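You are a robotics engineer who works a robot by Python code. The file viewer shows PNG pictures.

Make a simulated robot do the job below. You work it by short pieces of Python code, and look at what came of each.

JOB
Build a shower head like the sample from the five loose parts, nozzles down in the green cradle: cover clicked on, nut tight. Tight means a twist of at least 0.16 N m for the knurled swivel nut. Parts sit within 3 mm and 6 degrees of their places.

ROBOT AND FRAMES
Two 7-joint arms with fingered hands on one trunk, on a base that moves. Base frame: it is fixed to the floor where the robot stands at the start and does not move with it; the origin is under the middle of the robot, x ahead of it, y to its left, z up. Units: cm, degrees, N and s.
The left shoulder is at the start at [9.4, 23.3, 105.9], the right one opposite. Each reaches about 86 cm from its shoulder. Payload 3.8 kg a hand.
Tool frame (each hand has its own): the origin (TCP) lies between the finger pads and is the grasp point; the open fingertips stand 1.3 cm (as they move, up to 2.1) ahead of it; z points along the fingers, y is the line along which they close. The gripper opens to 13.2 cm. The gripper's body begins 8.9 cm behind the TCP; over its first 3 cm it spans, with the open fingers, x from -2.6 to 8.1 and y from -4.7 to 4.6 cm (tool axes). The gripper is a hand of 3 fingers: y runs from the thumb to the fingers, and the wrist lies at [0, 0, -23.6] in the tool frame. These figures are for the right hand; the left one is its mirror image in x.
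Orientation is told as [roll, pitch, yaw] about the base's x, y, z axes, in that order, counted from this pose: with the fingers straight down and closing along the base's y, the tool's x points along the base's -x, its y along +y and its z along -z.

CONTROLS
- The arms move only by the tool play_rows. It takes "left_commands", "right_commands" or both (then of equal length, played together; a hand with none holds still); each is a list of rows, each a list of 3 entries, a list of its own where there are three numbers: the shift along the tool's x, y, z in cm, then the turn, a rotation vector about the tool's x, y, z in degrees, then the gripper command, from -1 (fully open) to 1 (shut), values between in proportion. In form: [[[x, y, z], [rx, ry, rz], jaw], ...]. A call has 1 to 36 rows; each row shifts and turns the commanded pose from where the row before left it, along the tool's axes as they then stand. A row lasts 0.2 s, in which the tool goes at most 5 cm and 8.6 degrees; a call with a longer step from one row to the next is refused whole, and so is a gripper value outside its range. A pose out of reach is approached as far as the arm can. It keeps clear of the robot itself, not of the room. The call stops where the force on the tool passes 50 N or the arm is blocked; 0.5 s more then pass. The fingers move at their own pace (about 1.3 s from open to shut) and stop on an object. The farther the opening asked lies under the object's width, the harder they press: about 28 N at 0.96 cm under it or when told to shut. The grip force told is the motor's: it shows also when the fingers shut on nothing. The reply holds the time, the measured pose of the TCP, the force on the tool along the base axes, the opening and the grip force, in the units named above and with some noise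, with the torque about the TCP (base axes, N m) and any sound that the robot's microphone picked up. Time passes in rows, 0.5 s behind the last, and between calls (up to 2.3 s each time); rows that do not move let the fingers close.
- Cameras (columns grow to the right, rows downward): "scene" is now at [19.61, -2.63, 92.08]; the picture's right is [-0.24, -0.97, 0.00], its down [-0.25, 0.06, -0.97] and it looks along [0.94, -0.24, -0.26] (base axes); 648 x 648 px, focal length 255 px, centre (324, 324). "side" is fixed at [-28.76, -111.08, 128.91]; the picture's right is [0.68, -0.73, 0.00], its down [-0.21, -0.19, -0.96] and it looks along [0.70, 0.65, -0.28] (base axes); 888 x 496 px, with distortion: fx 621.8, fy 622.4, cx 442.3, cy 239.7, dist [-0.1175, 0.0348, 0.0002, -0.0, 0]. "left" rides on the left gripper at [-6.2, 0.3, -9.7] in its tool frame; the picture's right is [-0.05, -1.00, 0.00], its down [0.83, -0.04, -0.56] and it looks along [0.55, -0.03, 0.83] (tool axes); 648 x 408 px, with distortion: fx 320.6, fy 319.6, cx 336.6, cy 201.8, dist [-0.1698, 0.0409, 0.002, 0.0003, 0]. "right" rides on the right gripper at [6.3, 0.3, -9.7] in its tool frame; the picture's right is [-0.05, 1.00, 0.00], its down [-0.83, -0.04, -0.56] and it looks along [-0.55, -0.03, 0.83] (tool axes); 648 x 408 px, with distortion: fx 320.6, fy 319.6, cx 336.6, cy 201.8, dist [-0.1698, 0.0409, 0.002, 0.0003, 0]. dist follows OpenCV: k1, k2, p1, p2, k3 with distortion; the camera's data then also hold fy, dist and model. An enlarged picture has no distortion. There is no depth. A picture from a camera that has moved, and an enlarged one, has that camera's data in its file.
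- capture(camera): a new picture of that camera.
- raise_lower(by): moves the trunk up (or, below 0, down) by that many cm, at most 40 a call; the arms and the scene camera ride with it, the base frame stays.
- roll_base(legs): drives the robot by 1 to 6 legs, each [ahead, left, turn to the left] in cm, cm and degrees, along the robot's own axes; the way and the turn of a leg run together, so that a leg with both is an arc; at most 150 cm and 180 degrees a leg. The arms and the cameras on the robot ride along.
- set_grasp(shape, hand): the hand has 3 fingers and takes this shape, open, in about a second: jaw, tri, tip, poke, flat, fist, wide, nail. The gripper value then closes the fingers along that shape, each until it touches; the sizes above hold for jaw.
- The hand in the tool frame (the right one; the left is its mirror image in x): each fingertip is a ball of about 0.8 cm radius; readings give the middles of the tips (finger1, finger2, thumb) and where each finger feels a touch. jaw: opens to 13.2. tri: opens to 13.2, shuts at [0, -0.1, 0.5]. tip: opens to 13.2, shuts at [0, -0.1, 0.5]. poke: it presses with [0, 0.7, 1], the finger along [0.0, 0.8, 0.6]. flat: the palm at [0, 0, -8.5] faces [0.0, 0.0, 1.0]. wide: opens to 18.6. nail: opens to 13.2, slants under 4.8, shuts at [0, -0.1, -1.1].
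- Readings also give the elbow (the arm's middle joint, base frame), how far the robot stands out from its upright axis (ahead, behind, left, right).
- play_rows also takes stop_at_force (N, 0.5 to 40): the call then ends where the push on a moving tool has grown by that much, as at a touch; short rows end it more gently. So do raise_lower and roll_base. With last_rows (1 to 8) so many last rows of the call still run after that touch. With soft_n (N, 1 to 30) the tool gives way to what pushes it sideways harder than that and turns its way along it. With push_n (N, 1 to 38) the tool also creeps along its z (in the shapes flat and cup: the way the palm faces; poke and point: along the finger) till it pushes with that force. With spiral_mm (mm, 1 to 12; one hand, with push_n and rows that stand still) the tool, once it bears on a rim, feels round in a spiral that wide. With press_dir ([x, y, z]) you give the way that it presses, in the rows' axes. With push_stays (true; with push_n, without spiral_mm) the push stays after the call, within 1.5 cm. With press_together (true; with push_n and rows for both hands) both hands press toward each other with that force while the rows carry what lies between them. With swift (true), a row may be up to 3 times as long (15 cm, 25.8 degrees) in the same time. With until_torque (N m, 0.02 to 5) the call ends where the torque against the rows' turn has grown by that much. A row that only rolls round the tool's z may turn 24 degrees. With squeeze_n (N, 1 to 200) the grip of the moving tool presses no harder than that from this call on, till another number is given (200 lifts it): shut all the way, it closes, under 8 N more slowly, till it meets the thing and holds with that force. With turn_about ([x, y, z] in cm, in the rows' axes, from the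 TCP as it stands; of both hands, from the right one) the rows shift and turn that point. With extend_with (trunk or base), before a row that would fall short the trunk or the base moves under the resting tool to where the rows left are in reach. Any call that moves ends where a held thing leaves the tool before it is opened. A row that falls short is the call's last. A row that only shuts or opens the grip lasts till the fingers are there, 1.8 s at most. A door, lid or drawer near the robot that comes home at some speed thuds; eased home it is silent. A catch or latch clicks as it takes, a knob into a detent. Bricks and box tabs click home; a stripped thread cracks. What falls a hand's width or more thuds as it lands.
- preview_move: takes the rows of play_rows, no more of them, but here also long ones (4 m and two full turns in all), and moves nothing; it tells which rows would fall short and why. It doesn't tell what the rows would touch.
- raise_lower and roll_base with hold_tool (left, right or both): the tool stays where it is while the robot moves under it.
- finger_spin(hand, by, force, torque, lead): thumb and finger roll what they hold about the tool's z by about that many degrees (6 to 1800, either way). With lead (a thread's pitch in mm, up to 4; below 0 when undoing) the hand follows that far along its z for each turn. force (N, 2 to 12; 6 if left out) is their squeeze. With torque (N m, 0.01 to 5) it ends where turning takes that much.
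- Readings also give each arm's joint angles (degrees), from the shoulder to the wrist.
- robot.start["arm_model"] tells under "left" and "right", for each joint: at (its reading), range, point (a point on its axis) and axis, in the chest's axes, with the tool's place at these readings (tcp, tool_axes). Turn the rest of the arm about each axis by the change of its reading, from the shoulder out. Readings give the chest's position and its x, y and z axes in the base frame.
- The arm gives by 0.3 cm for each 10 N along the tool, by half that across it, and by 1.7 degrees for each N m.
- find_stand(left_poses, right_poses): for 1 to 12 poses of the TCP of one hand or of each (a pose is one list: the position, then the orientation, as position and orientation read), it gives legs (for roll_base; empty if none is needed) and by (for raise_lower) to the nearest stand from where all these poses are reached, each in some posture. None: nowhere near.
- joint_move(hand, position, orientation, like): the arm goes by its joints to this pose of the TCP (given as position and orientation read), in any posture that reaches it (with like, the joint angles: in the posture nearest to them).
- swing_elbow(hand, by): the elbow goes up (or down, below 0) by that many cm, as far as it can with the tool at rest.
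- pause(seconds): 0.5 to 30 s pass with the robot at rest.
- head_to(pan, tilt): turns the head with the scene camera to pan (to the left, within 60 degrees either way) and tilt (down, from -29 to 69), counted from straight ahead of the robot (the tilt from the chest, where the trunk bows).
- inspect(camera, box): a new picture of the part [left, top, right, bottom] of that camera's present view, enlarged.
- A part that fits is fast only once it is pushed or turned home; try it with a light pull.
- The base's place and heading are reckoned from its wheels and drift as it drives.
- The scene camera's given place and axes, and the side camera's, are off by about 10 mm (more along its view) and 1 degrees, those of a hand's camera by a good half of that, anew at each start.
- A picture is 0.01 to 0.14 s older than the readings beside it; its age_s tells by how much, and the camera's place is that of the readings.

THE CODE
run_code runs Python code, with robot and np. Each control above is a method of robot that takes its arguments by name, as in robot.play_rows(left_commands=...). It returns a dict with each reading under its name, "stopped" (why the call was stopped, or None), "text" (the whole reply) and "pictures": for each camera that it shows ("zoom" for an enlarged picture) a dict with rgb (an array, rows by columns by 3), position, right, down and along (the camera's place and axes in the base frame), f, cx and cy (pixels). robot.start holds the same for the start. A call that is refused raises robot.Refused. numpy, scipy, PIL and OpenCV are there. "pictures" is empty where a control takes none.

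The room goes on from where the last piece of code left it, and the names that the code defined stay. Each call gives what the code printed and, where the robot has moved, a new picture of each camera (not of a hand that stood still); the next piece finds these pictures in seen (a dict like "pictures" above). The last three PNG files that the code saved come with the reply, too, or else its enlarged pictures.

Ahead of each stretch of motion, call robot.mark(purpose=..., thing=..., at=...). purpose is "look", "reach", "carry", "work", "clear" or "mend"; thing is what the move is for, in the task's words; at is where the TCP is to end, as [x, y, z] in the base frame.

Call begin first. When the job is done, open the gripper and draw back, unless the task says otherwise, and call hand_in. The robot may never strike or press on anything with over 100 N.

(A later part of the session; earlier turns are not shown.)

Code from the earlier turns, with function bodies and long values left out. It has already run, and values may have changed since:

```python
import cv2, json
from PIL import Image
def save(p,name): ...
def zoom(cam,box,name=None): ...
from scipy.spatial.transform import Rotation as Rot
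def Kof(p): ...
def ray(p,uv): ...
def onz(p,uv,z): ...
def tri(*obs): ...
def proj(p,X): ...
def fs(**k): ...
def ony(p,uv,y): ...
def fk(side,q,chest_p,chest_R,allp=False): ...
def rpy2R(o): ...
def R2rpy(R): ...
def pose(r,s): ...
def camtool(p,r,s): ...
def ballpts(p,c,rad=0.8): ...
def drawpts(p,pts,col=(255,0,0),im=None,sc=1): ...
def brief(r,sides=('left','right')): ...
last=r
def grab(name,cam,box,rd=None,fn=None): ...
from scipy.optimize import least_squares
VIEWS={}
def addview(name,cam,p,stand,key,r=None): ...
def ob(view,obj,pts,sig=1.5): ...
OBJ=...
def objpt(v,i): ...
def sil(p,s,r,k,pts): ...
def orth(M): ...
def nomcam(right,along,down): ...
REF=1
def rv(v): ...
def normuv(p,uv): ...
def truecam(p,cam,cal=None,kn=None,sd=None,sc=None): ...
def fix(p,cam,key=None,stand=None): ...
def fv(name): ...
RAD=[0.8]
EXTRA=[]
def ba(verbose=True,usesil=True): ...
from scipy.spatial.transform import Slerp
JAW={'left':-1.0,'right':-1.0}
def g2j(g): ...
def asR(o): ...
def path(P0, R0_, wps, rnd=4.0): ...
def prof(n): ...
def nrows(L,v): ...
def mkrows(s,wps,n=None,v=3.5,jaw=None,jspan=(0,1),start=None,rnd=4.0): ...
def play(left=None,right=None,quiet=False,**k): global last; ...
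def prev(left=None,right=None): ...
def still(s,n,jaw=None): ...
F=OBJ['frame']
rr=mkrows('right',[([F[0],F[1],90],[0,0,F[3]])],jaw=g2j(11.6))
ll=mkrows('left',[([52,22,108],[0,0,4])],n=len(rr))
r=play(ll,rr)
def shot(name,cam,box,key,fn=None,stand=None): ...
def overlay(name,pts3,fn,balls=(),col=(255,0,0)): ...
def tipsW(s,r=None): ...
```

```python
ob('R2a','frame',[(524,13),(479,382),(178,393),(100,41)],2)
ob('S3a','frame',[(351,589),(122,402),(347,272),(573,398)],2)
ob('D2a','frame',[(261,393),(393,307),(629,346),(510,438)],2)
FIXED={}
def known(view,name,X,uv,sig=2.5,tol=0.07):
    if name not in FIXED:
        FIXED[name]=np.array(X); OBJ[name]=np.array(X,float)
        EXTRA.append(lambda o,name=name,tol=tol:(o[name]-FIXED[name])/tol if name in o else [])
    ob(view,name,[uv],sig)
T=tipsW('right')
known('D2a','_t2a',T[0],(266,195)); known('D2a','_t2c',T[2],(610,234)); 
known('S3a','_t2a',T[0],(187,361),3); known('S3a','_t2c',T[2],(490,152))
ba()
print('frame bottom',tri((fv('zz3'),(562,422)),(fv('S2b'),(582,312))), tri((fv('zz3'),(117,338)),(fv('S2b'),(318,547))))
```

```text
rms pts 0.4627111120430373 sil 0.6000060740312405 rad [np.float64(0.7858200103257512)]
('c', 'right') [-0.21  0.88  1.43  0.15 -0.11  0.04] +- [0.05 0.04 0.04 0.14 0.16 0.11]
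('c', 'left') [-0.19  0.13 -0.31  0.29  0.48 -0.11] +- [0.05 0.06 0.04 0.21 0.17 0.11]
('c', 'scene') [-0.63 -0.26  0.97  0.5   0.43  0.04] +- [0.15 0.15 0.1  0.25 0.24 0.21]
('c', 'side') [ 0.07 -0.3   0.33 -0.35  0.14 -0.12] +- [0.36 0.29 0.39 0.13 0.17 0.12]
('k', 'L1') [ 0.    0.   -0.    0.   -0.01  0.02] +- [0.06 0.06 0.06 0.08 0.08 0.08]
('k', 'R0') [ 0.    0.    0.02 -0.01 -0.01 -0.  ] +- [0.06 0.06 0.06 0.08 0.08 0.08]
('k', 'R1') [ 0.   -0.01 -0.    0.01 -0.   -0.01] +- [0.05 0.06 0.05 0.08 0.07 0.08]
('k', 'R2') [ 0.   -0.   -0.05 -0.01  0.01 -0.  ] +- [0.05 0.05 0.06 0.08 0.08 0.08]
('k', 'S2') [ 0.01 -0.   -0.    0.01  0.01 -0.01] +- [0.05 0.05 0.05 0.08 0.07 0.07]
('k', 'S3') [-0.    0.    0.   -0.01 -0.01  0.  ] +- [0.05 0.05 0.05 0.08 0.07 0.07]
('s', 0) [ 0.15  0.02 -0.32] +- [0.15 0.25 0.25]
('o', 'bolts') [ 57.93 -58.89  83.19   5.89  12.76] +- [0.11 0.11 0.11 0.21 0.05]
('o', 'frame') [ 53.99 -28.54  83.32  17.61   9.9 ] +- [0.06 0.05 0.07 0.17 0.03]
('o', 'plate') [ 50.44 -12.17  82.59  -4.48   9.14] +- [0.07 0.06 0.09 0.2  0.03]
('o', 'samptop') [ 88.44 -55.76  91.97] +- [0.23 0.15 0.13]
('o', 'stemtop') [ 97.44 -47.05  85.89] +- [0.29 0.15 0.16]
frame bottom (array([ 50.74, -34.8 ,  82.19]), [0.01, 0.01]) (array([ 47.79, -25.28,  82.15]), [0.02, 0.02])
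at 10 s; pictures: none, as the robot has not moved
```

```python
F=OBJ['frame']; ZT=82.15
robot.mark(purpose="reach", thing="the shower head's frame", at=[F[0],F[1],83.55])
r=play(right=mkrows('right',[([F[0],F[1]+0.06,83.56],[0,0,F[3]])],v=1.6))
r=play(right=still('right',2,g2j(8.5)),squeeze_n=12)
print(r['text'])
shot('D3a','side',[360,240,480,325],'side','z1.png');shot('S4a','scene',[235,330,395,470],'S4','z2.png')
```

```text
t=11.0 stopped=None
 right: P=[53.87, -28.57, 83.64] O=[0.3, 0.0, 17.6] F=[0.6, 0.5, 1.2] T=[-0.07, -0.03, 0.0] gap=11.54 grip=0.1 q=[72.7, 59.2, -71.8, 109.3, 78.1, -80.1, -37.7] tips=[[1.17, 6.58, 0.51], [-1.17, 6.54, 0.5], [-0.03, -6.8, 0.46]]
 right_touch: [-, -, [-0.6, -7.17, 1.01]] | right joints allow a turn about the tool's z of: [220.0, -130.0]
t=12.7 stopped=None
 right: P=[53.97, -28.62, 83.56] O=[0.3, 0.0, 17.6] F=[-0.1, 0.4, -0.6] T=[-0.02, -0.01, 0.01] gap=8.18 grip=0.1 q=[72.7, 59.2, -71.8, 109.4, 78.0, -80.1, -37.7] tips=[[1.21, 5.03, 0.51], [-1.21, 5.08, 0.47], [0.01, -5.22, 0.45]]
 left_mean force: [-0.16, 0.12, 0.18] | right_mean force: [0.22, -0.49, 2.22] | right joints allow a turn about the tool's z of: [220.0, -130.0]
time: 12.7
left_position: [52.12, 22.0, 107.99]
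left_orientation: [0.0, -0.2, 4.0]
left_wrist_force: [-0.1, -0.4, -0.2]
left_mean force: [-0.16, 0.12, 0.18]
left_torque: [0.05, 0.02, 0.02]
left_finger_gap: 13.18
left_gripper_force: 0.0
left_shape: jaw
left_fingertips: [[-1.15, 7.42, 0.47], [1.23, 7.44, 0.48], [-0.01, -7.49, 0.41]]
left_joint angles: [97.0, 83.5, -68.5, 103.6, -73.9, 97.1, -46.4]
left_elbow: [27.64, 38.69, 127.19]
right_position: [53.97, -28.62, 83.56]
right_orientation: [0.3, 0.0, 17.6]
right_wrist_force: [-0.1, 0.4, -0.6]
right_mean force: [0.22, -0.49, 2.22]
right_torque: [-0.02, -0.01, 0.01]
right_finger_gap: 8.18
right_gripper_force: 0.1
right_shape: jaw
right_fingertips: [[1.21, 5.03, 0.51], [-1.21, 5.08, 0.47], [0.01, -5.22, 0.45]]
right_joint angles: [72.7, 59.2, -71.8, 109.4, 78.0, -80.1, -37.7]
right_elbow: [41.6, -55.09, 112.53]
right joints allow a turn about the tool's z of: [220.0, -130.0]
trunk travel left (down, up): [-47.0, 1.2]
robot x, y, heading: [10.75, -12.77, 4.1]
stands out: [52.7, 28.0, 57.0, 51.1]
chest position: [9.69, -12.73, 117.35]
chest axes: [[0.9813, 0.068, -0.1799], [-0.0691, 0.9976, 0.0001], [0.1795, 0.0124, 0.9837]]
head pan, tilt: [-32.0, 25.1]
at 13 s; pictures: scene, right, side, z1.png, z2.png
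```

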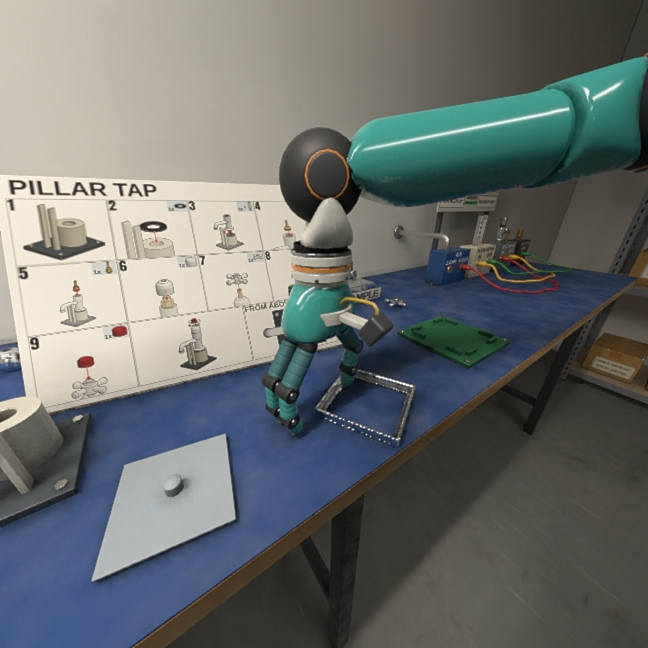

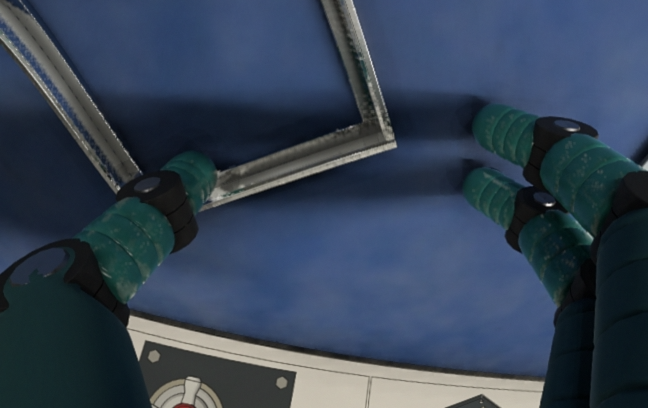

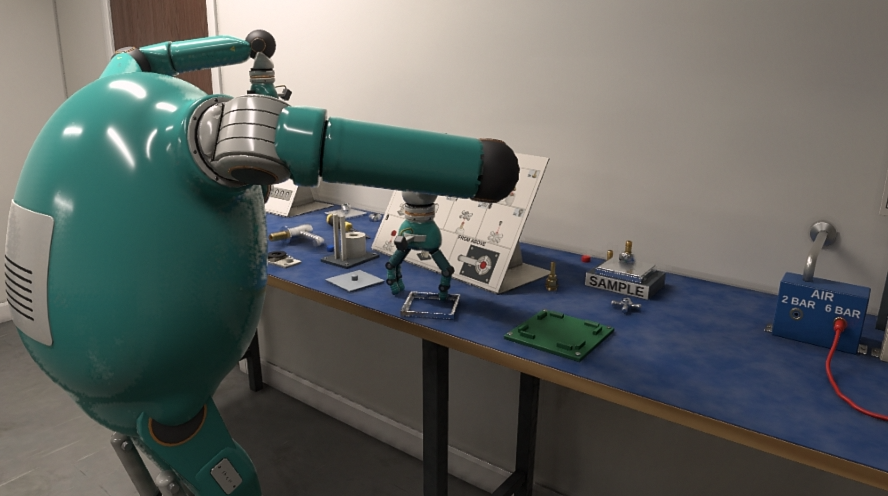

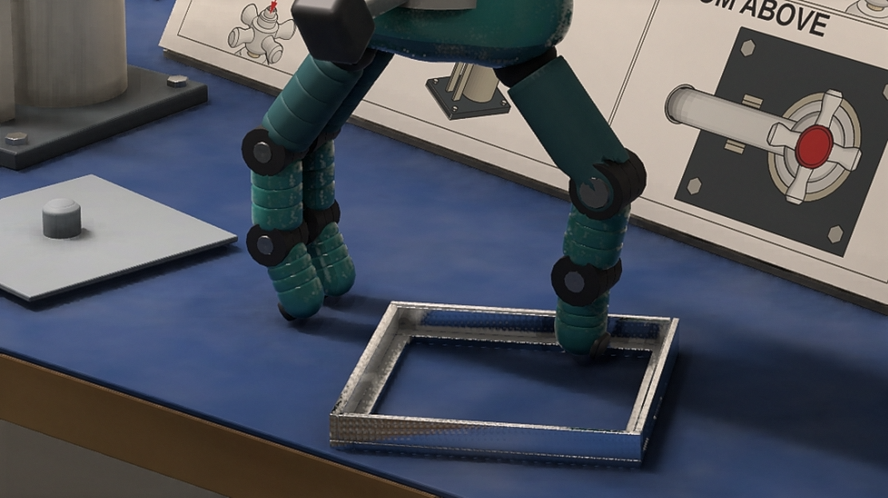

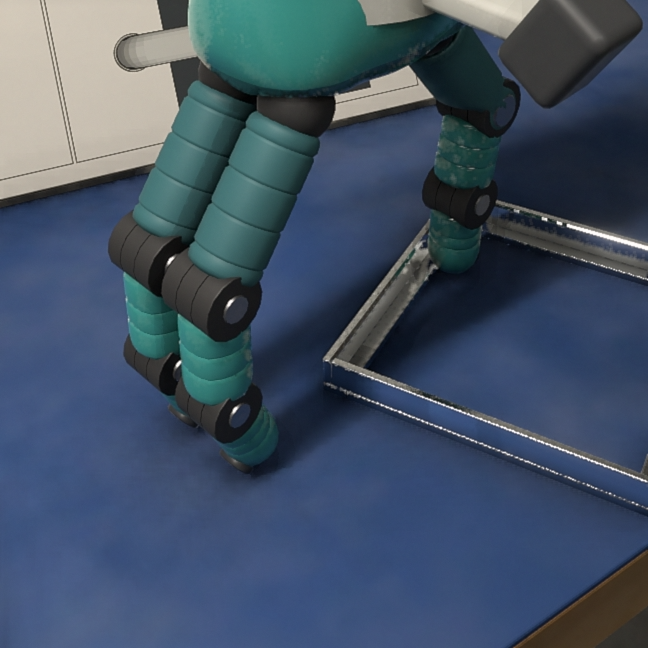

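```python
shot('S4b','scene',[300,350,430,460],'S4','z2.png')
def fitsq(obs,z,size,x0,free_z=False):
    # obs: list of (pic, [4 uv or None])
    def res(x):
        v=[x[0],x[1],x[3] if free_z else z,x[2],size];R=[]
        for q,pts in obs:
            for i,u in enumerate(pts):
                if u is not None: R.extend(proj(q,objpt(v,i))[0]-np.array(u))
        return R
    s=least_squares(res,list(x0)+([z] if free_z else [])); return s.x,np.round(s.fun,1)
q=fv('D3a')
print([onz(q,u,83.32) for u in [(330,414),(391,302),(678,318),(641,433)]])
print(fitsq([(q,[(330,414),(391,302),(678,318),(641,433)])],83.32,9.9,[50,-33,35]))
print('edge',[onz(fv('S2'),u,ZT) for u in [(130,643),(340,495),(520,363)]])
```

```text
[array([ 44.57, -32.61,  83.32]), array([ 52.68, -27.09,  83.32]), array([ 58.32, -35.24,  83.32]), array([ 50.22, -40.81,  83.32])]
(array([ 51.45, -33.94,  34.53]), array([ 1. ,  0.5,  0.2, -0.6, -0.4, -0.3, -0.8,  0.5]))
edge [array([42.06, -9.69, 82.15]), array([ 43.4 , -24.82,  82.15]), array([ 47.35, -61.78,  82.15])]
at 13 s; pictures: z2.png
```

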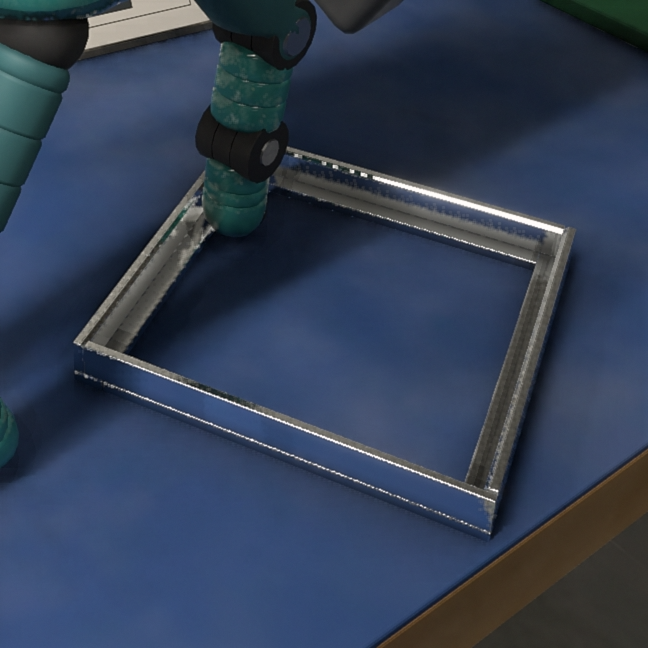

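```python
FR=[51.45,-33.94,83.32,34.5,9.9]
robot.mark(purpose="mend", thing="the shower head's frame", at=[FR[0],FR[1],86.2])
P,R=pose(last,'right')
r=play(right=mkrows('right',[([P[0],P[1],86.4],R),([FR[0],FR[1],86.4],[0,0,FR[3]])],v=2.5,jaw=g2j(11.7),jspan=(0.25,0.8),rnd=1.0))
shot('S5a','scene',[270,330,430,470],'S5'); overlay('S5a',[objpt(FR,i) for i in range(4)],'z2.png',tipsW('right'))
shot('R3','right',None,'R3'); overlay('R3',[objpt(FR,i) for i in range(4)],'z1.png',tipsW('right'))
```

```text
t=14.7 stopped=None
 right: P=[51.34, -33.83, 86.34] O=[0.0, 0.0, 34.4] F=[-0.6, 0.1, -0.2] T=[0.02, 0.01, 0.02] gap=11.69 grip=0.0 q=[71.3, 70.8, -69.8, 118.4, 81.3, -79.6, -56.7] tips=[[1.19, 6.79, 0.43], [-1.19, 6.71, 0.49], [-0.09, -6.81, 0.44]]
 right joints allow a turn about the tool's z of: [230.0, -110.0]
at 15 s; pictures: scene, right, side, z2.png, z1.png
```

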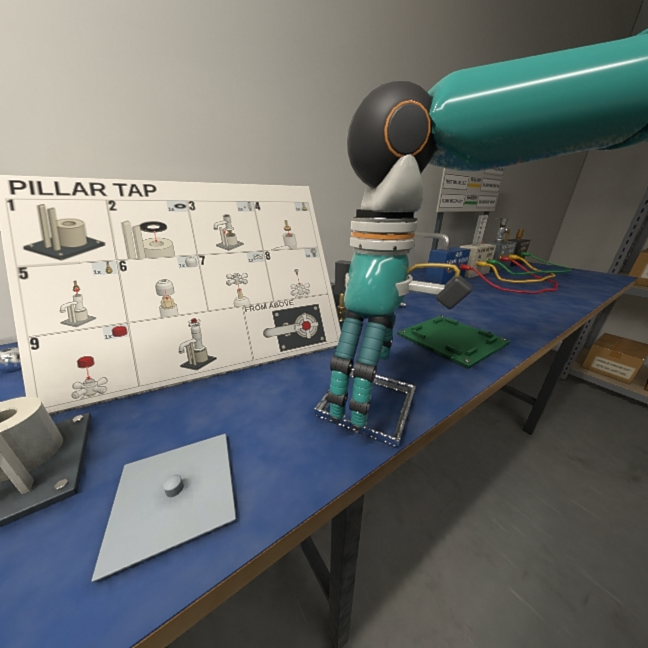

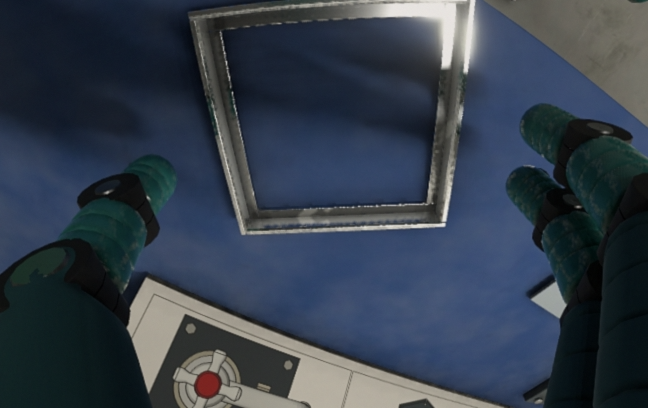

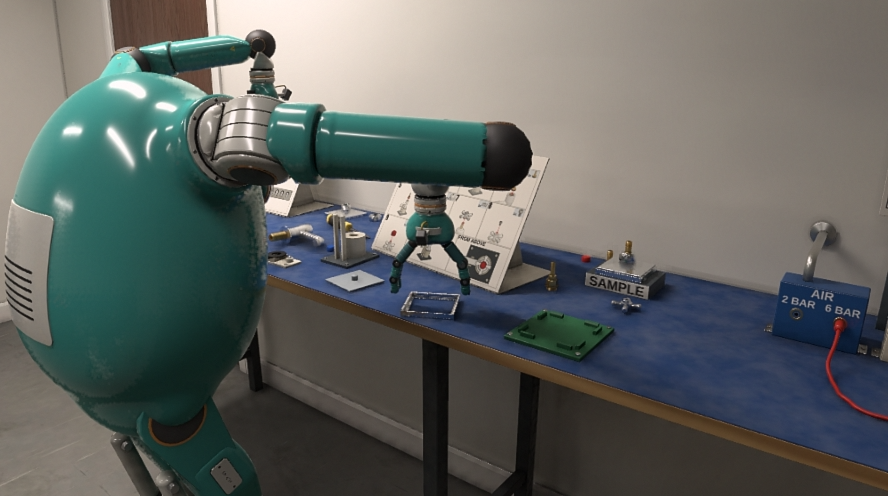

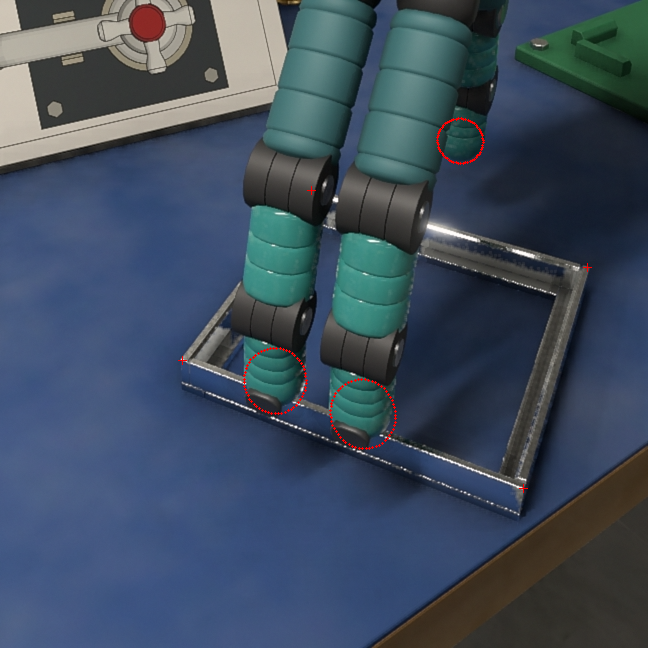

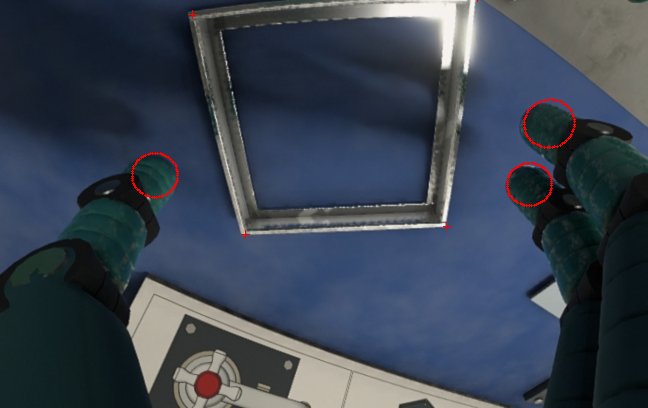

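```python
robot.mark(purpose="reach", thing="the shower head's frame", at=[FR[0],FR[1],83.6])
r=play(right=mkrows('right',[([FR[0],FR[1],83.62],[0,0,FR[3]])],v=1.2))
shot('R4','right',None,'R4'); overlay('R4',[objpt(FR,i) for i in range(4)],'z1.png',tipsW('right'))
shot('D4a','side',[380,260,480,330],'side','z2.png')
```

```text
t=15.8 stopped=None
 right: P=[51.56, -33.98, 83.57] O=[0.0, -0.1, 34.8] F=[0.5, 0.1, 0.6] T=[0.0, -0.03, -0.02] gap=11.7 grip=0.0 q=[68.8, 69.2, -71.2, 116.4, 78.1, -77.3, -57.6] tips=[[1.19, 6.79, 0.43], [-1.19, 6.71, 0.49], [-0.09, -6.81, 0.44]]
 right joints allow a turn about the tool's z of: [230.0, -110.0]
at 16 s; pictures: scene, right, side, z1.png, z2.png
```

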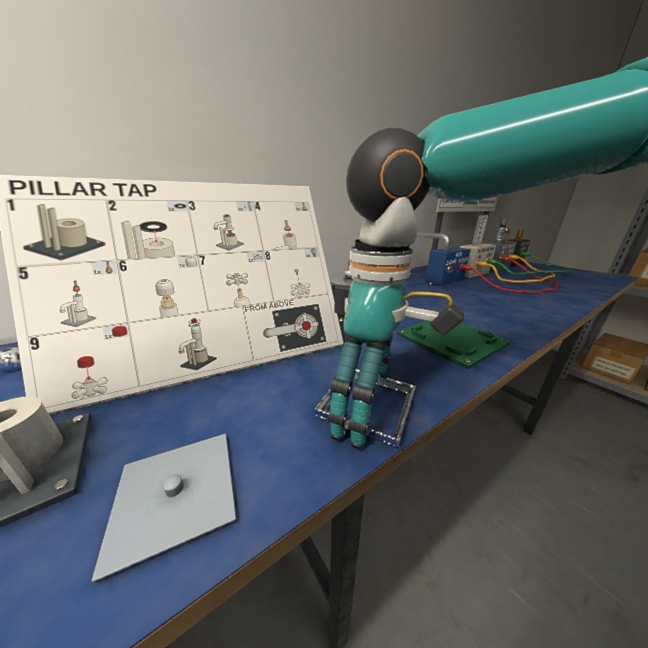

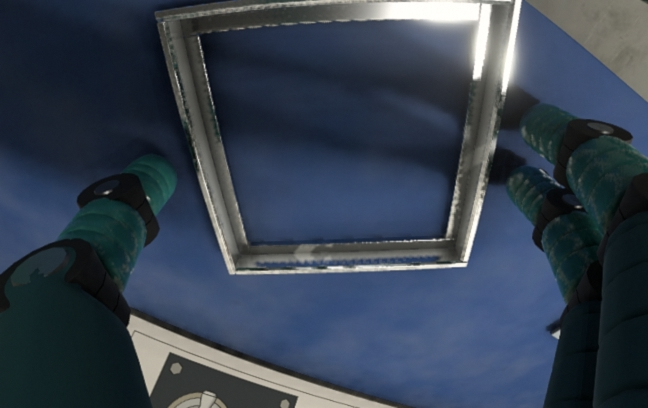

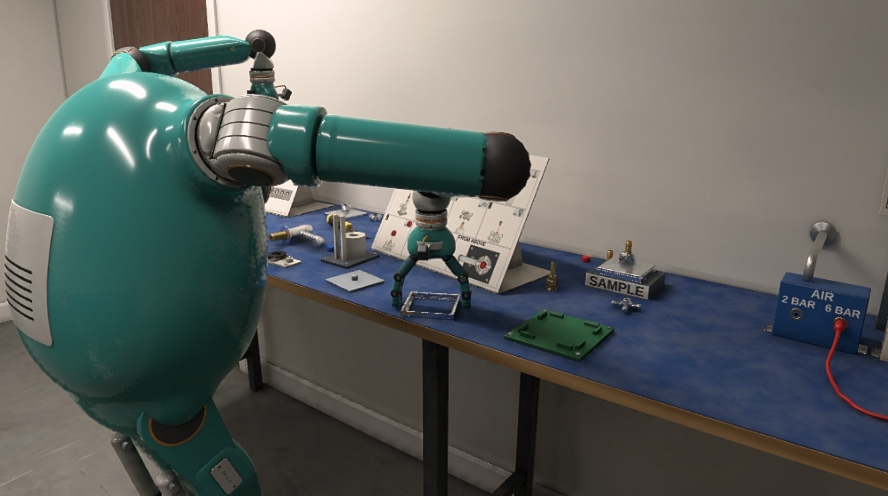

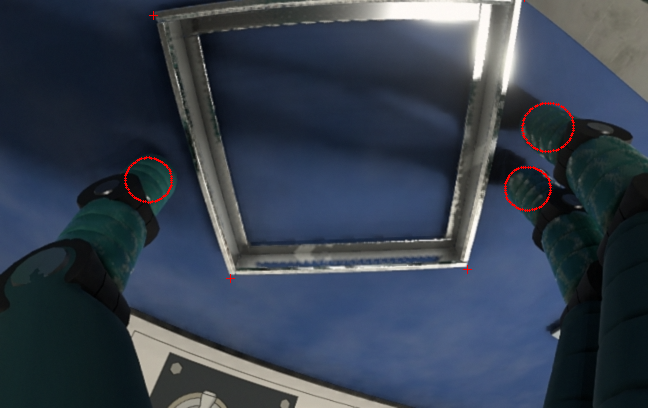

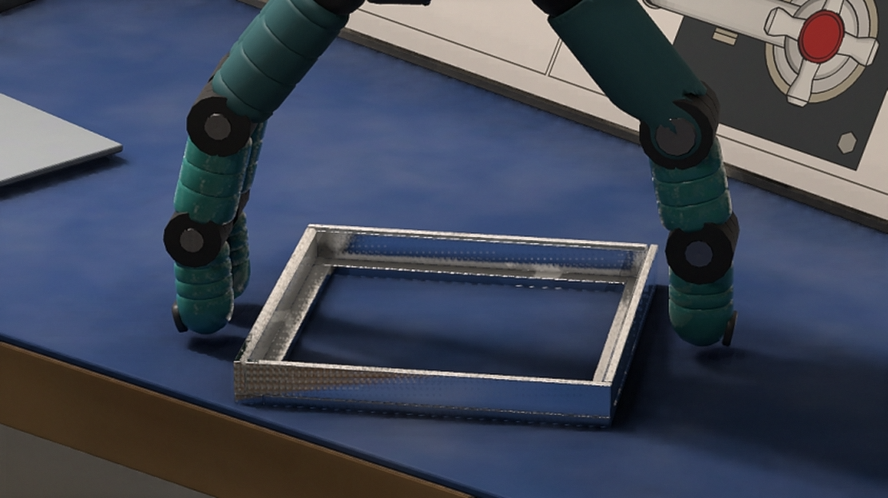

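```python
r=play(right=[[[0,0,0.12],[0,0,0],g2j(10.8)]]+still('right',1,g2j(8.5)),squeeze_n=12)
shot('R5','right',None,'R5','z1.png')
shot('D5a','side',[380,260,480,330],'side','z2.png')
```

```text
t=16.9 stopped=None
 right: P=[51.53, -33.98, 83.46] O=[-0.1, -0.1, 34.8] F=[-0.2, -0.7, 1.8] T=[-0.04, -0.02, -0.03] gap=9.75 grip=11.7 q=[68.7, 69.1, -71.2, 116.4, 77.9, -77.3, -57.5] tips=[[1.28, 5.51, 0.63], [-1.34, 5.38, 0.64], [0.01, -5.91, 0.54]]
 right_touch: [[1.15, 4.88, 0.56], [-1.07, 4.73, 0.6], [0.08, -5.17, 0.39]] | right joints allow a turn about the tool's z of: [230.0, -110.0]
at 17 s; pictures: scene, right, side, z1.png, z2.png
```

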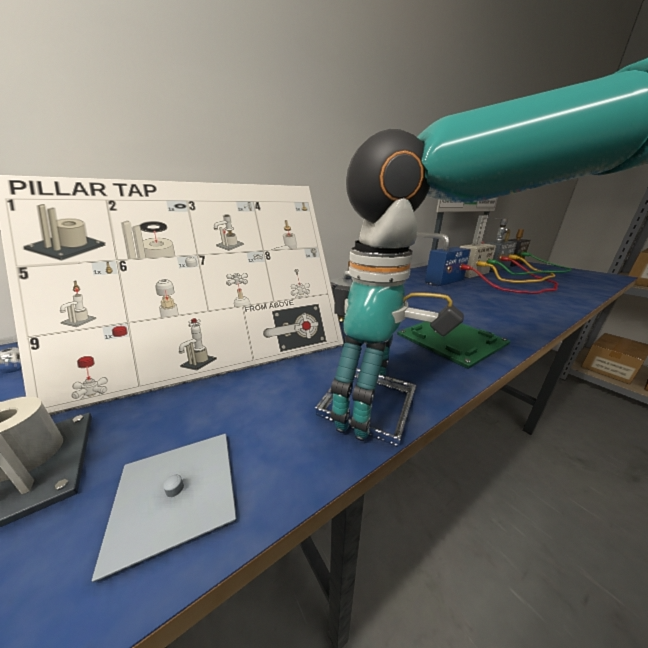

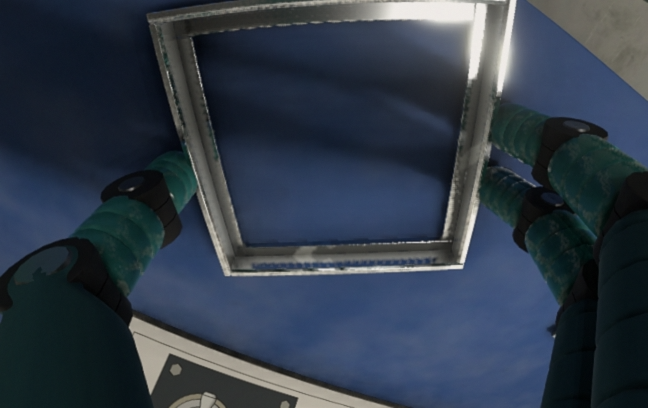

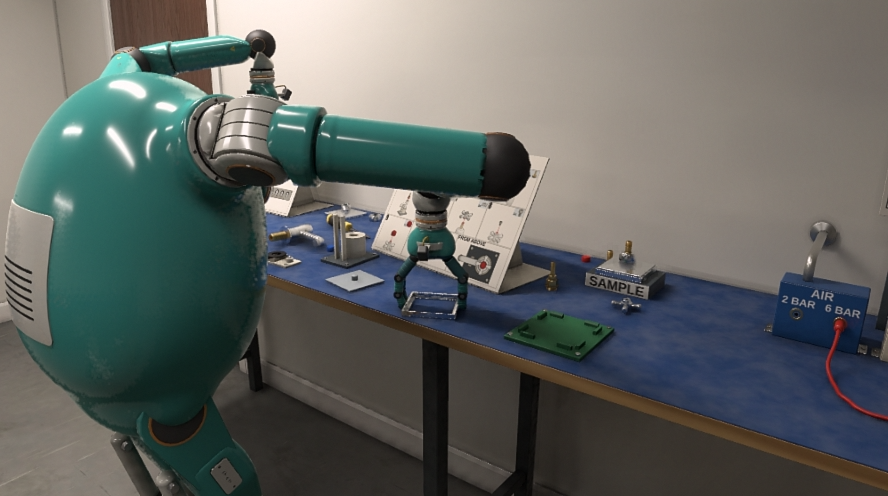

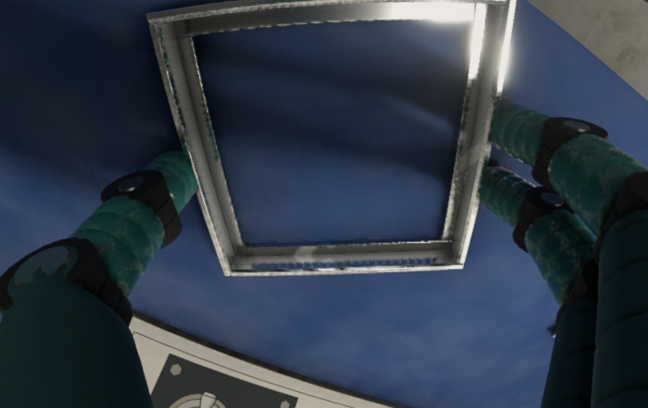

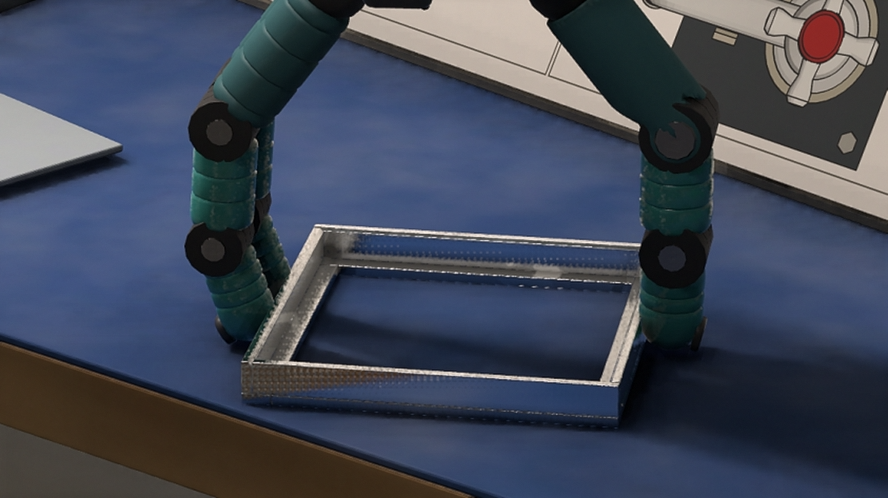

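```python
B=OBJ['bolts']
def tocr(X):
    a=np.radians(B[3]);c,s=np.cos(a),np.sin(a);d=np.array(X)-B[:3]; return np.array([c*d[0]+s*d[1],-s*d[0]+c*d[1],X[2]])
q=fv('zz2')
for u in [(368,113),(452,136),(605,177),(695,202),(306,142),(353,115),(168,249),(257,275),(417,326),(512,353),(542,342),(565,349),(661,243),(685,250)]: print(u,tocr(onz(q,u,82.95)))
print('base', tri((q,(577,409)),(fv('R1b'),(104,112))), onz(q,(577,430),ZT))
robot.mark(purpose="carry", thing="the shower head's frame", at=[B[0],B[1],84.3])
P,R=pose(last,'right')
rr=mkrows('right',[([P[0],P[1],88.5],R),([B[0],B[1],88.5],[0,0,B[3]]),([B[0],B[1],86.2],[0,0,B[3]])],v=3.0,rnd=3)
prev(right=rr)
r=play(right=rr)
shot('R6','right',None,'R6','z1.png')
shot('D6a','side',[495,285,625,370],'side','z2.png')
shot('S6a','scene',[390,290,520,390],'S6','z3.png')
```

```text
(368, 113) [ 5.1   4.75 82.95]
(452, 136) [ 5.09  2.22 82.95]
(605, 177) [ 5.13 -2.22 82.95]
(695, 202) [ 5.11 -4.76 82.95]
(306, 142) [ 2.33  5.18 82.95]
(353, 115) [ 4.72  5.02 82.95]
(168, 249) [-5.72  4.78 82.95]
(257, 275) [-5.68  2.24 82.95]
(417, 326) [-5.8  -2.27 82.95]
(512, 353) [-5.71 -4.76 82.95]
(542, 342) [-4.74 -5.08 82.95]
(565, 349) [-4.74 -5.69 82.95]
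(661, 243) [ 2.24 -5.08 82.95]
(685, 250) [ 2.22 -5.74 82.95]
base (array([ 51.63, -66.7 ,  82.78]), [0.03, 0.03]) [ 51.74 -66.65  82.15]
every row is in reach
right fingertips at the last pose, as now bent (base frame): [[56.2, -53.5, 85.6], [58.6, -53.4, 85.6], [58.5, -64.8, 85.7]]
t=20.2 stopped=None
 right: P=[57.9, -59.05, 86.16] O=[0.2, -0.1, 5.9] F=[-0.7, 0.5, 0.2] T=[-0.01, 0.0, -0.02] gap=9.29 grip=11.8 q=[62.1, 87.6, -67.5, 87.5, 95.5, -71.2, -77.7] tips=[[1.24, 5.39, 0.51], [-1.22, 5.41, 0.52], [-0.03, -5.78, 0.4]]
 right_touch: [[1.21, 4.83, 0.58], [-1.08, 4.79, 0.54], [-0.01, -5.19, 0.32]] | right joints allow a turn about the tool's z of: [250.0, -90.0]
at 20 s; pictures: scene, right, side, z1.png, z2.png, z3.png
```

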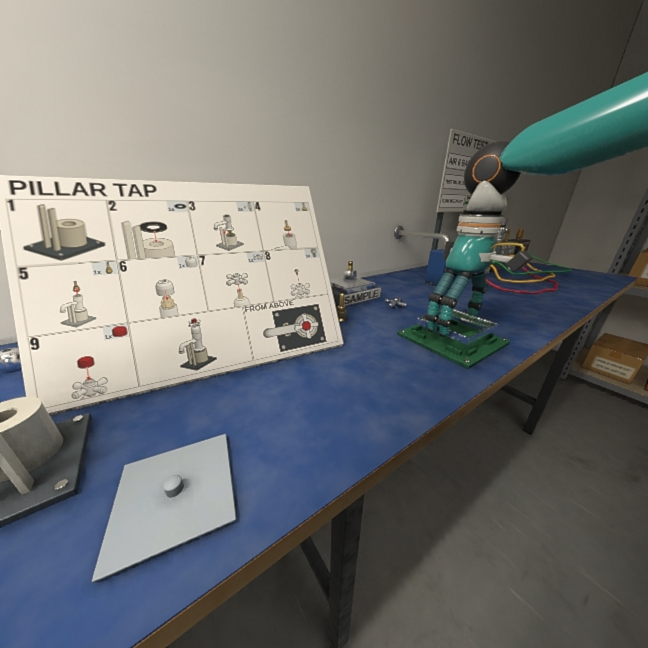

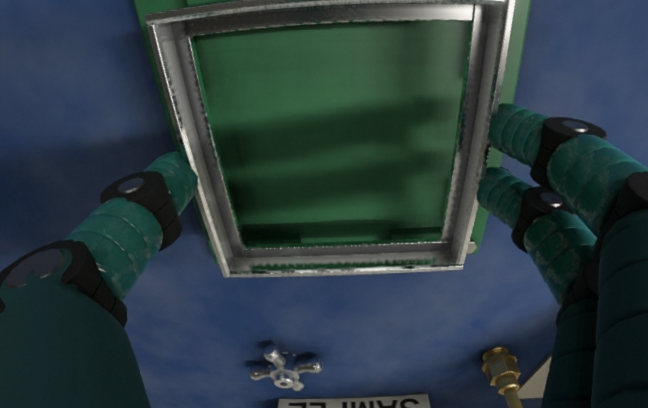

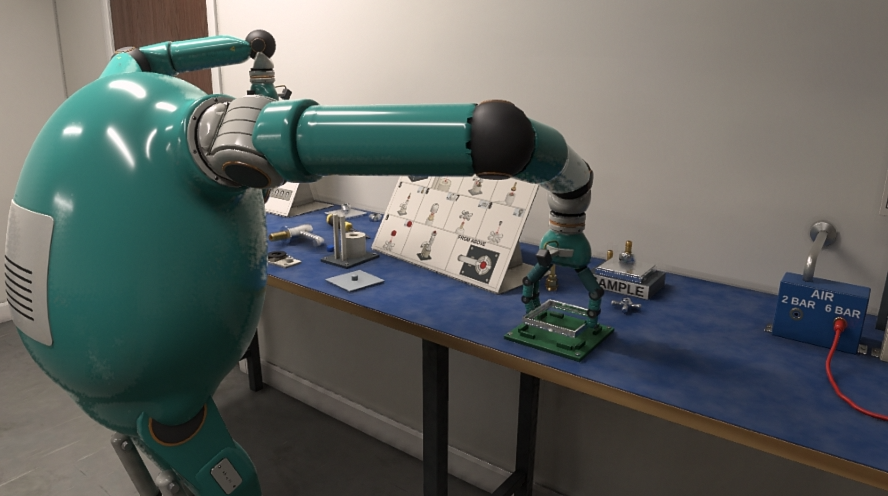

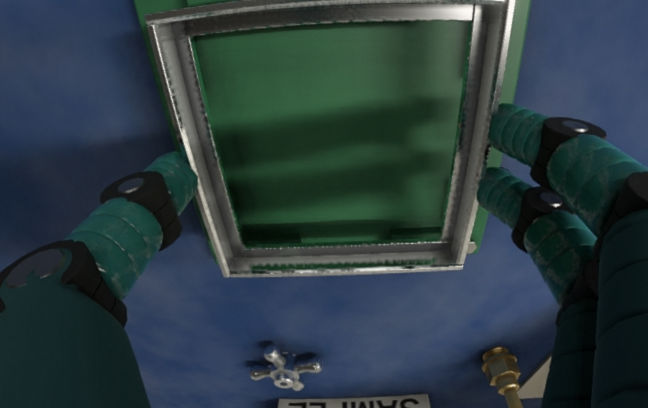

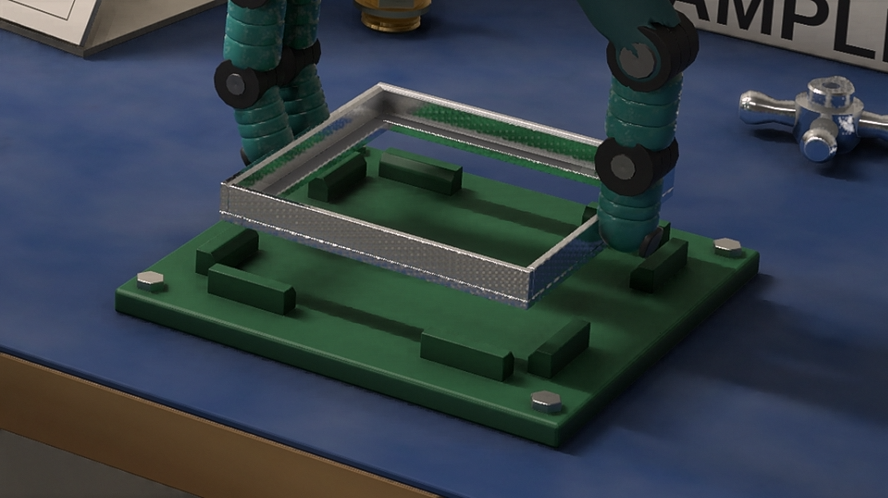

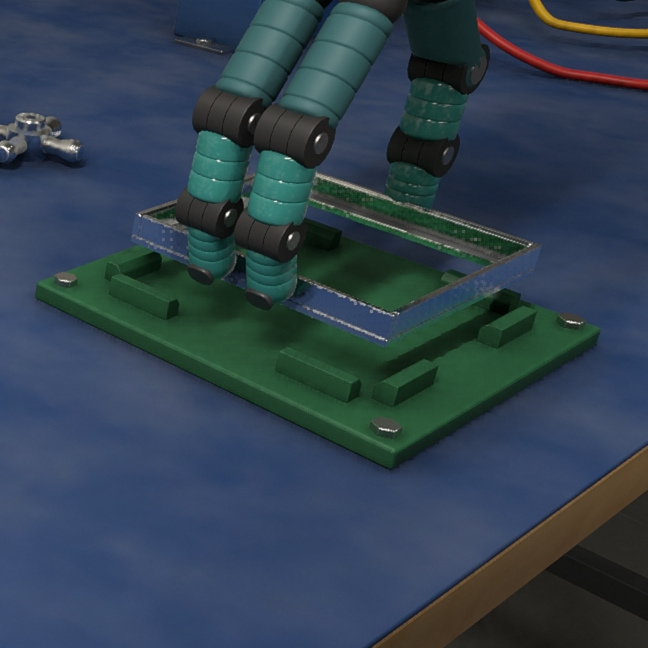

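```python
OBJ['held1']=[57.9,-59.1,86.0,5.9,9.9]
ob('D6a','held1',[(221,184),(382,84),None,(531,273)])
ob('S6a','held1',[(391,317),(136,213),None,(541,245)],2)
ob('R6','held1',[None,(463,270),(224,277),(146,16)],1.5)
ob('D6a','bolts',[(150,279),None,(727,245),(546,399)])
ob('S6a','bolts',[(386,426),(66,278),None,(571,320)],2)
ba()
B=OBJ['bolts']; print(tocr(OBJ['held1'][:3]), OBJ['held1'][3]-B[3])
```

```text
rms pts 0.4656056793168535 sil 0.5942613905353518 rad [np.float64(0.7787424504249388)]
('c', 'right') [-0.22  0.89  1.42  0.17 -0.08  0.07] +- [0.04 0.04 0.04 0.14 0.14 0.1 ]
('c', 'left') [-0.18  0.14 -0.32  0.32  0.43 -0.12] +- [0.05 0.06 0.04 0.2  0.17 0.1 ]
('c', 'scene') [-0.67 -0.31  0.96  0.35  0.48  0.01] +- [0.12 0.13 0.09 0.21 0.17 0.16]
('c', 'side') [ 0.06 -0.17  0.28 -0.3   0.15 -0.07] +- [0.31 0.24 0.26 0.11 0.15 0.1 ]
('k', 'L1') [ 0.    0.01 -0.    0.   -0.01  0.02] +- [0.06 0.06 0.06 0.08 0.08 0.08]
('k', 'R0') [ 0.    0.    0.02 -0.01 -0.01 -0.  ] +- [0.06 0.06 0.06 0.08 0.08 0.08]
('k', 'R1') [ 0.   -0.02 -0.02  0.02  0.01 -0.02] +- [0.05 0.06 0.05 0.08 0.07 0.07]
('k', 'R2') [-0.   -0.   -0.07 -0.01  0.02 -0.  ] +- [0.05 0.04 0.06 0.08 0.08 0.08]
('k', 'R6') [ 0.01 -0.01  0.07 -0.01 -0.02 -0.  ] +- [0.05 0.05 0.06 0.08 0.08 0.08]
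('k', 'S2') [ 0.01 -0.   -0.    0.   -0.   -0.01] +- [0.05 0.05 0.05 0.07 0.07 0.07]
('k', 'S3') [-0.    0.    0.01 -0.01 -0.02  0.01] +- [0.05 0.05 0.05 0.07 0.07 0.07]
('k', 'S6') [-0.01  0.   -0.    0.    0.02 -0.  ] +- [0.06 0.06 0.06 0.07 0.08 0.07]
('s', 0) [ 0.13  0.04 -0.33] +- [0.15 0.25 0.25]
('o', 'bolts') [ 57.92 -58.9   83.11   5.86  12.77] +- [0.07 0.07 0.08 0.17 0.04]
('o', 'frame') [ 53.99 -28.53  83.28  17.58   9.9 ] +- [0.05 0.04 0.06 0.15 0.03]
('o', 'held1') [ 57.85 -59.06  86.06   5.32   9.95] +- [0.07 0.06 0.08 0.21 0.05]
('o', 'plate') [ 50.44 -12.14  82.56  -4.52   9.15] +- [0.07 0.06 0.08 0.19 0.03]
('o', 'samptop') [ 88.46 -55.78  91.9 ] +- [0.17 0.11 0.1 ]
('o', 'stemtop') [ 97.47 -47.06  85.82] +- [0.23 0.12 0.13]
[-0.08 -0.16 86.06] -0.5343609603840846
at 20 s; pictures: none, as the robot has not moved
```

```python
def rel(s,steps,jaw=None):
    # steps: list of (dworld xyz, dyaw) -> rows in tool axes
    P,R=pose(last,s); rows=[]
    for d,a in steps:
        Rn=rv([0,0,a])@R if np.isscalar(a) else rv(a)@R
        rows.append([(R.T@np.array(d,float)).round(4).tolist(),np.degrees(Rot.from_matrix(R.T@Rn).as_rotvec()).round(4).tolist(),JAW[s] if jaw is None else jaw]); R=Rn
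    return rows
H=OBJ['held1']; d=B[:2]-H[:2]; da=B[3]-H[3]
steps=[([d[0]/2,d[1]/2,-0.4],da/2)]*2+[([0,0,-0.35],0)]*2+[([0,0,-0.15],0)]*5
r=play(right=rel('right',steps),stop_at_force=3)
shot('D7a','side',[495,285,625,370],'side','z2.png')
shot('S7a','scene',[390,290,520,390],'S7','z3.png')
```

```text
t=22.5 stopped=stopped in row 9 (right hand): the force on the tool changed by as much as was asked; the commanded pose now lies on the row's line, as far along as the tool got
 right: P=[57.94, -58.73, 84.16] O=[0.2, 0.0, 6.3] F=[0.0, -1.0, 0.8] T=[-0.04, -0.01, -0.04] gap=9.26 grip=11.7 q=[60.7, 85.8, -67.9, 86.5, 94.3, -69.4, -77.8] tips=[[1.21, 5.29, 0.48], [-1.22, 5.41, 0.52], [-0.02, -5.93, 0.46]]
 right_touch: [[1.17, 4.85, 0.51], [-1.1, 4.72, 0.53], [0.0, -5.19, 0.35]] | right joints allow a turn about the tool's z of: [250.0, -90.0] | stopped in row 9 (right hand): the force on the tool changed by as much as was asked; the commanded pose now lies on the row's line, as far along as the tool got
at 23 s; pictures: scene, right, side, z2.png, z3.png
```

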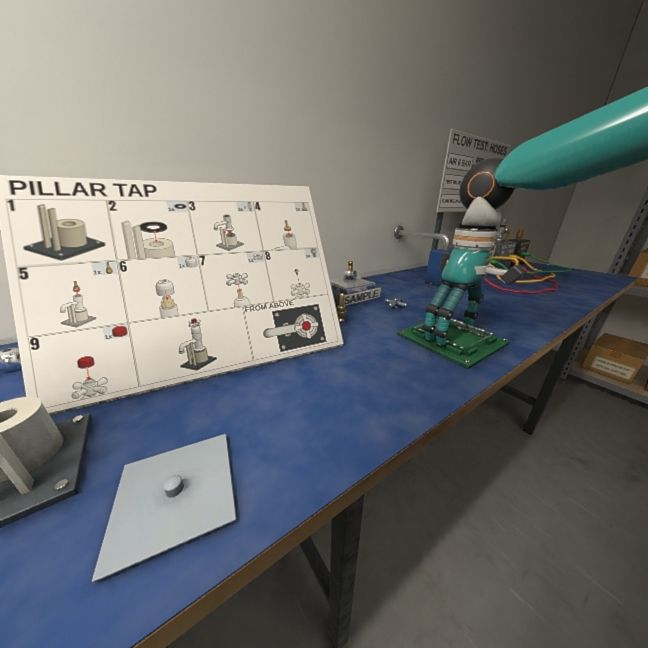

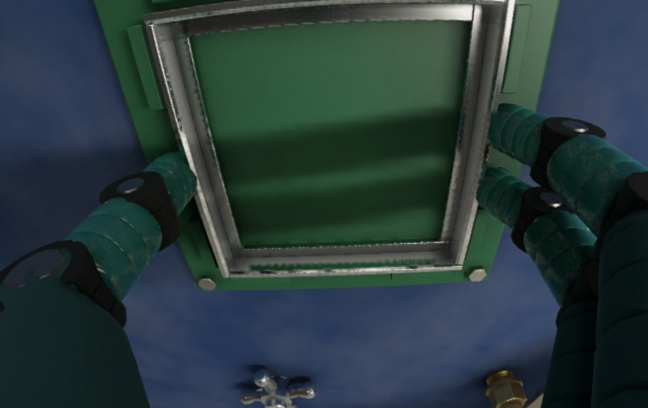

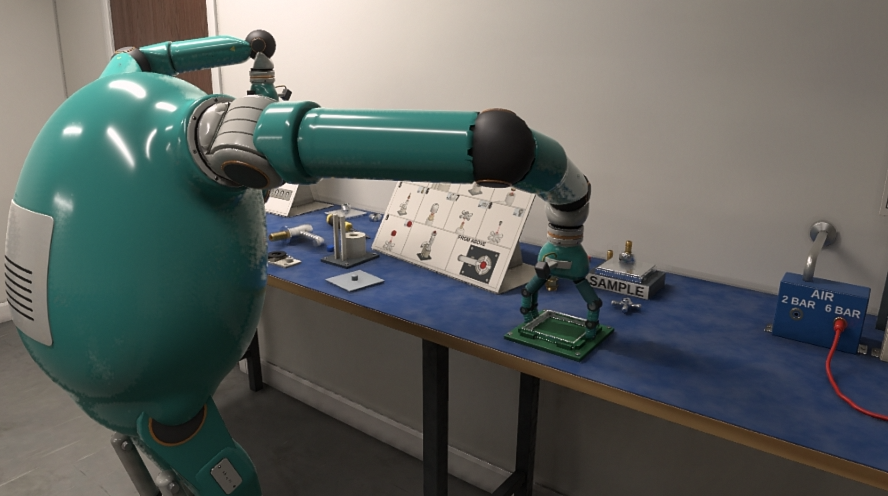

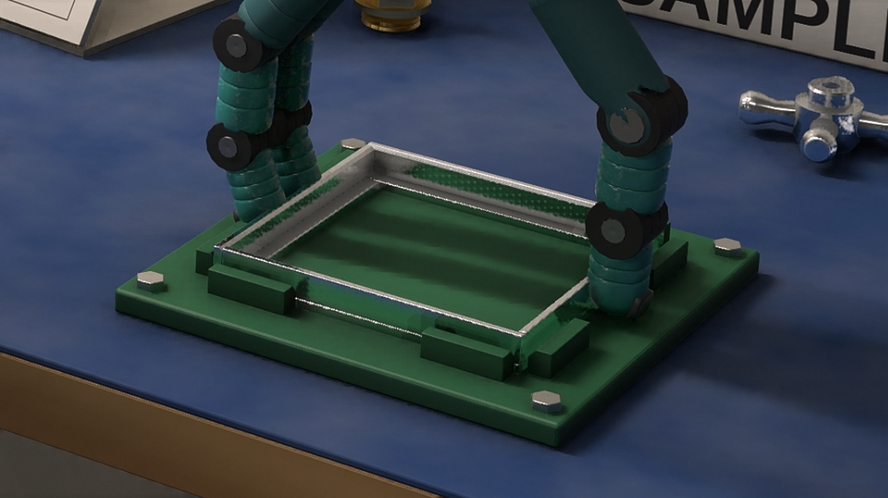

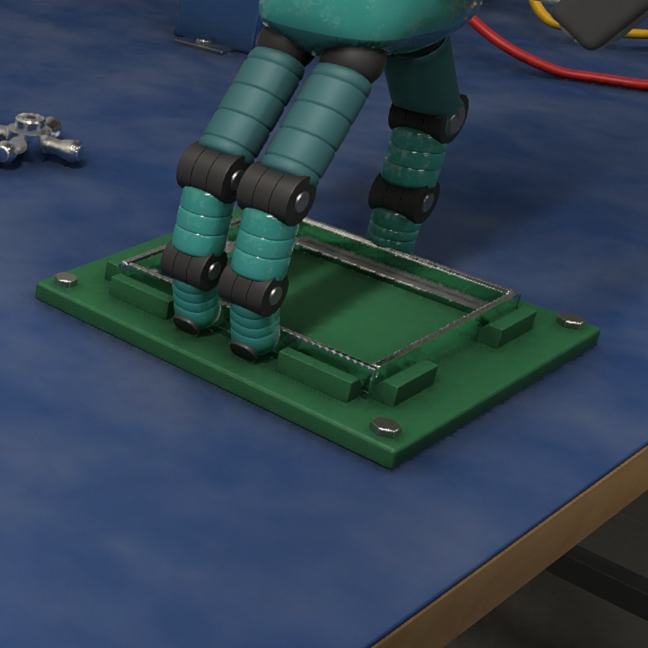

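```python
P,R=pose(last,'right')
robot.mark(purpose="clear", thing="the shower head's frame", at=[P[0]-2,P[1]+8,90])
rows=still('right',1,g2j(11.2)); JAW['right']=g2j(11.2)
rows+=mkrows('right',[([P[0],P[1],88.5],R),([P[0]-2,P[1]+8,90.5],[0,0,4])],v=3,rnd=2.5)
r=play(right=rows)
PL=OBJ['plate']
robot.mark(purpose="reach", thing="the nozzle plate", at=[PL[0],PL[1],87])
last=r=robot.set_grasp(shape='tri',hand='right'); JAW['right']=-1; brief(r,['right'])
shot('D8a','side',[495,285,625,370],'side','z2.png')
shot('S8a','scene',[390,290,520,390],'S8','z3.png')
shot('R8a','right',[20,0,330,260],'R8','z1.png')
```

```text
t=25.5 stopped=None
 right: P=[56.05, -50.8, 90.54] O=[-0.1, -0.1, 4.0] F=[0.4, 0.1, -0.3] T=[0.0, -0.02, 0.02] gap=11.07 grip=0.0 q=[66.1, 88.4, -63.9, 103.2, 92.9, -77.4, -59.2] tips=[[1.23, 6.42, 0.54], [-1.17, 6.39, 0.47], [-0.08, -6.57, 0.35]]
 right joints allow a turn about the tool's z of: [230.0, -110.0]
t=26.4 stopped=None
 right: P=[56.07, -50.82, 90.51] O=[0.0, -0.1, 4.1] F=[0.3, -0.6, 0.2] T=[0.02, 0.0, 0.01] gap=13.19 grip=0.0 q=[66.1, 88.4, -63.9, 103.0, 93.0, -77.4, -59.4] tips=[[1.29, 7.5, 0.56], [-1.2, 7.36, 0.56], [-0.02, -7.48, 0.45]]
at 26 s; pictures: scene, right, side, z2.png, z3.png, z1.png
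```

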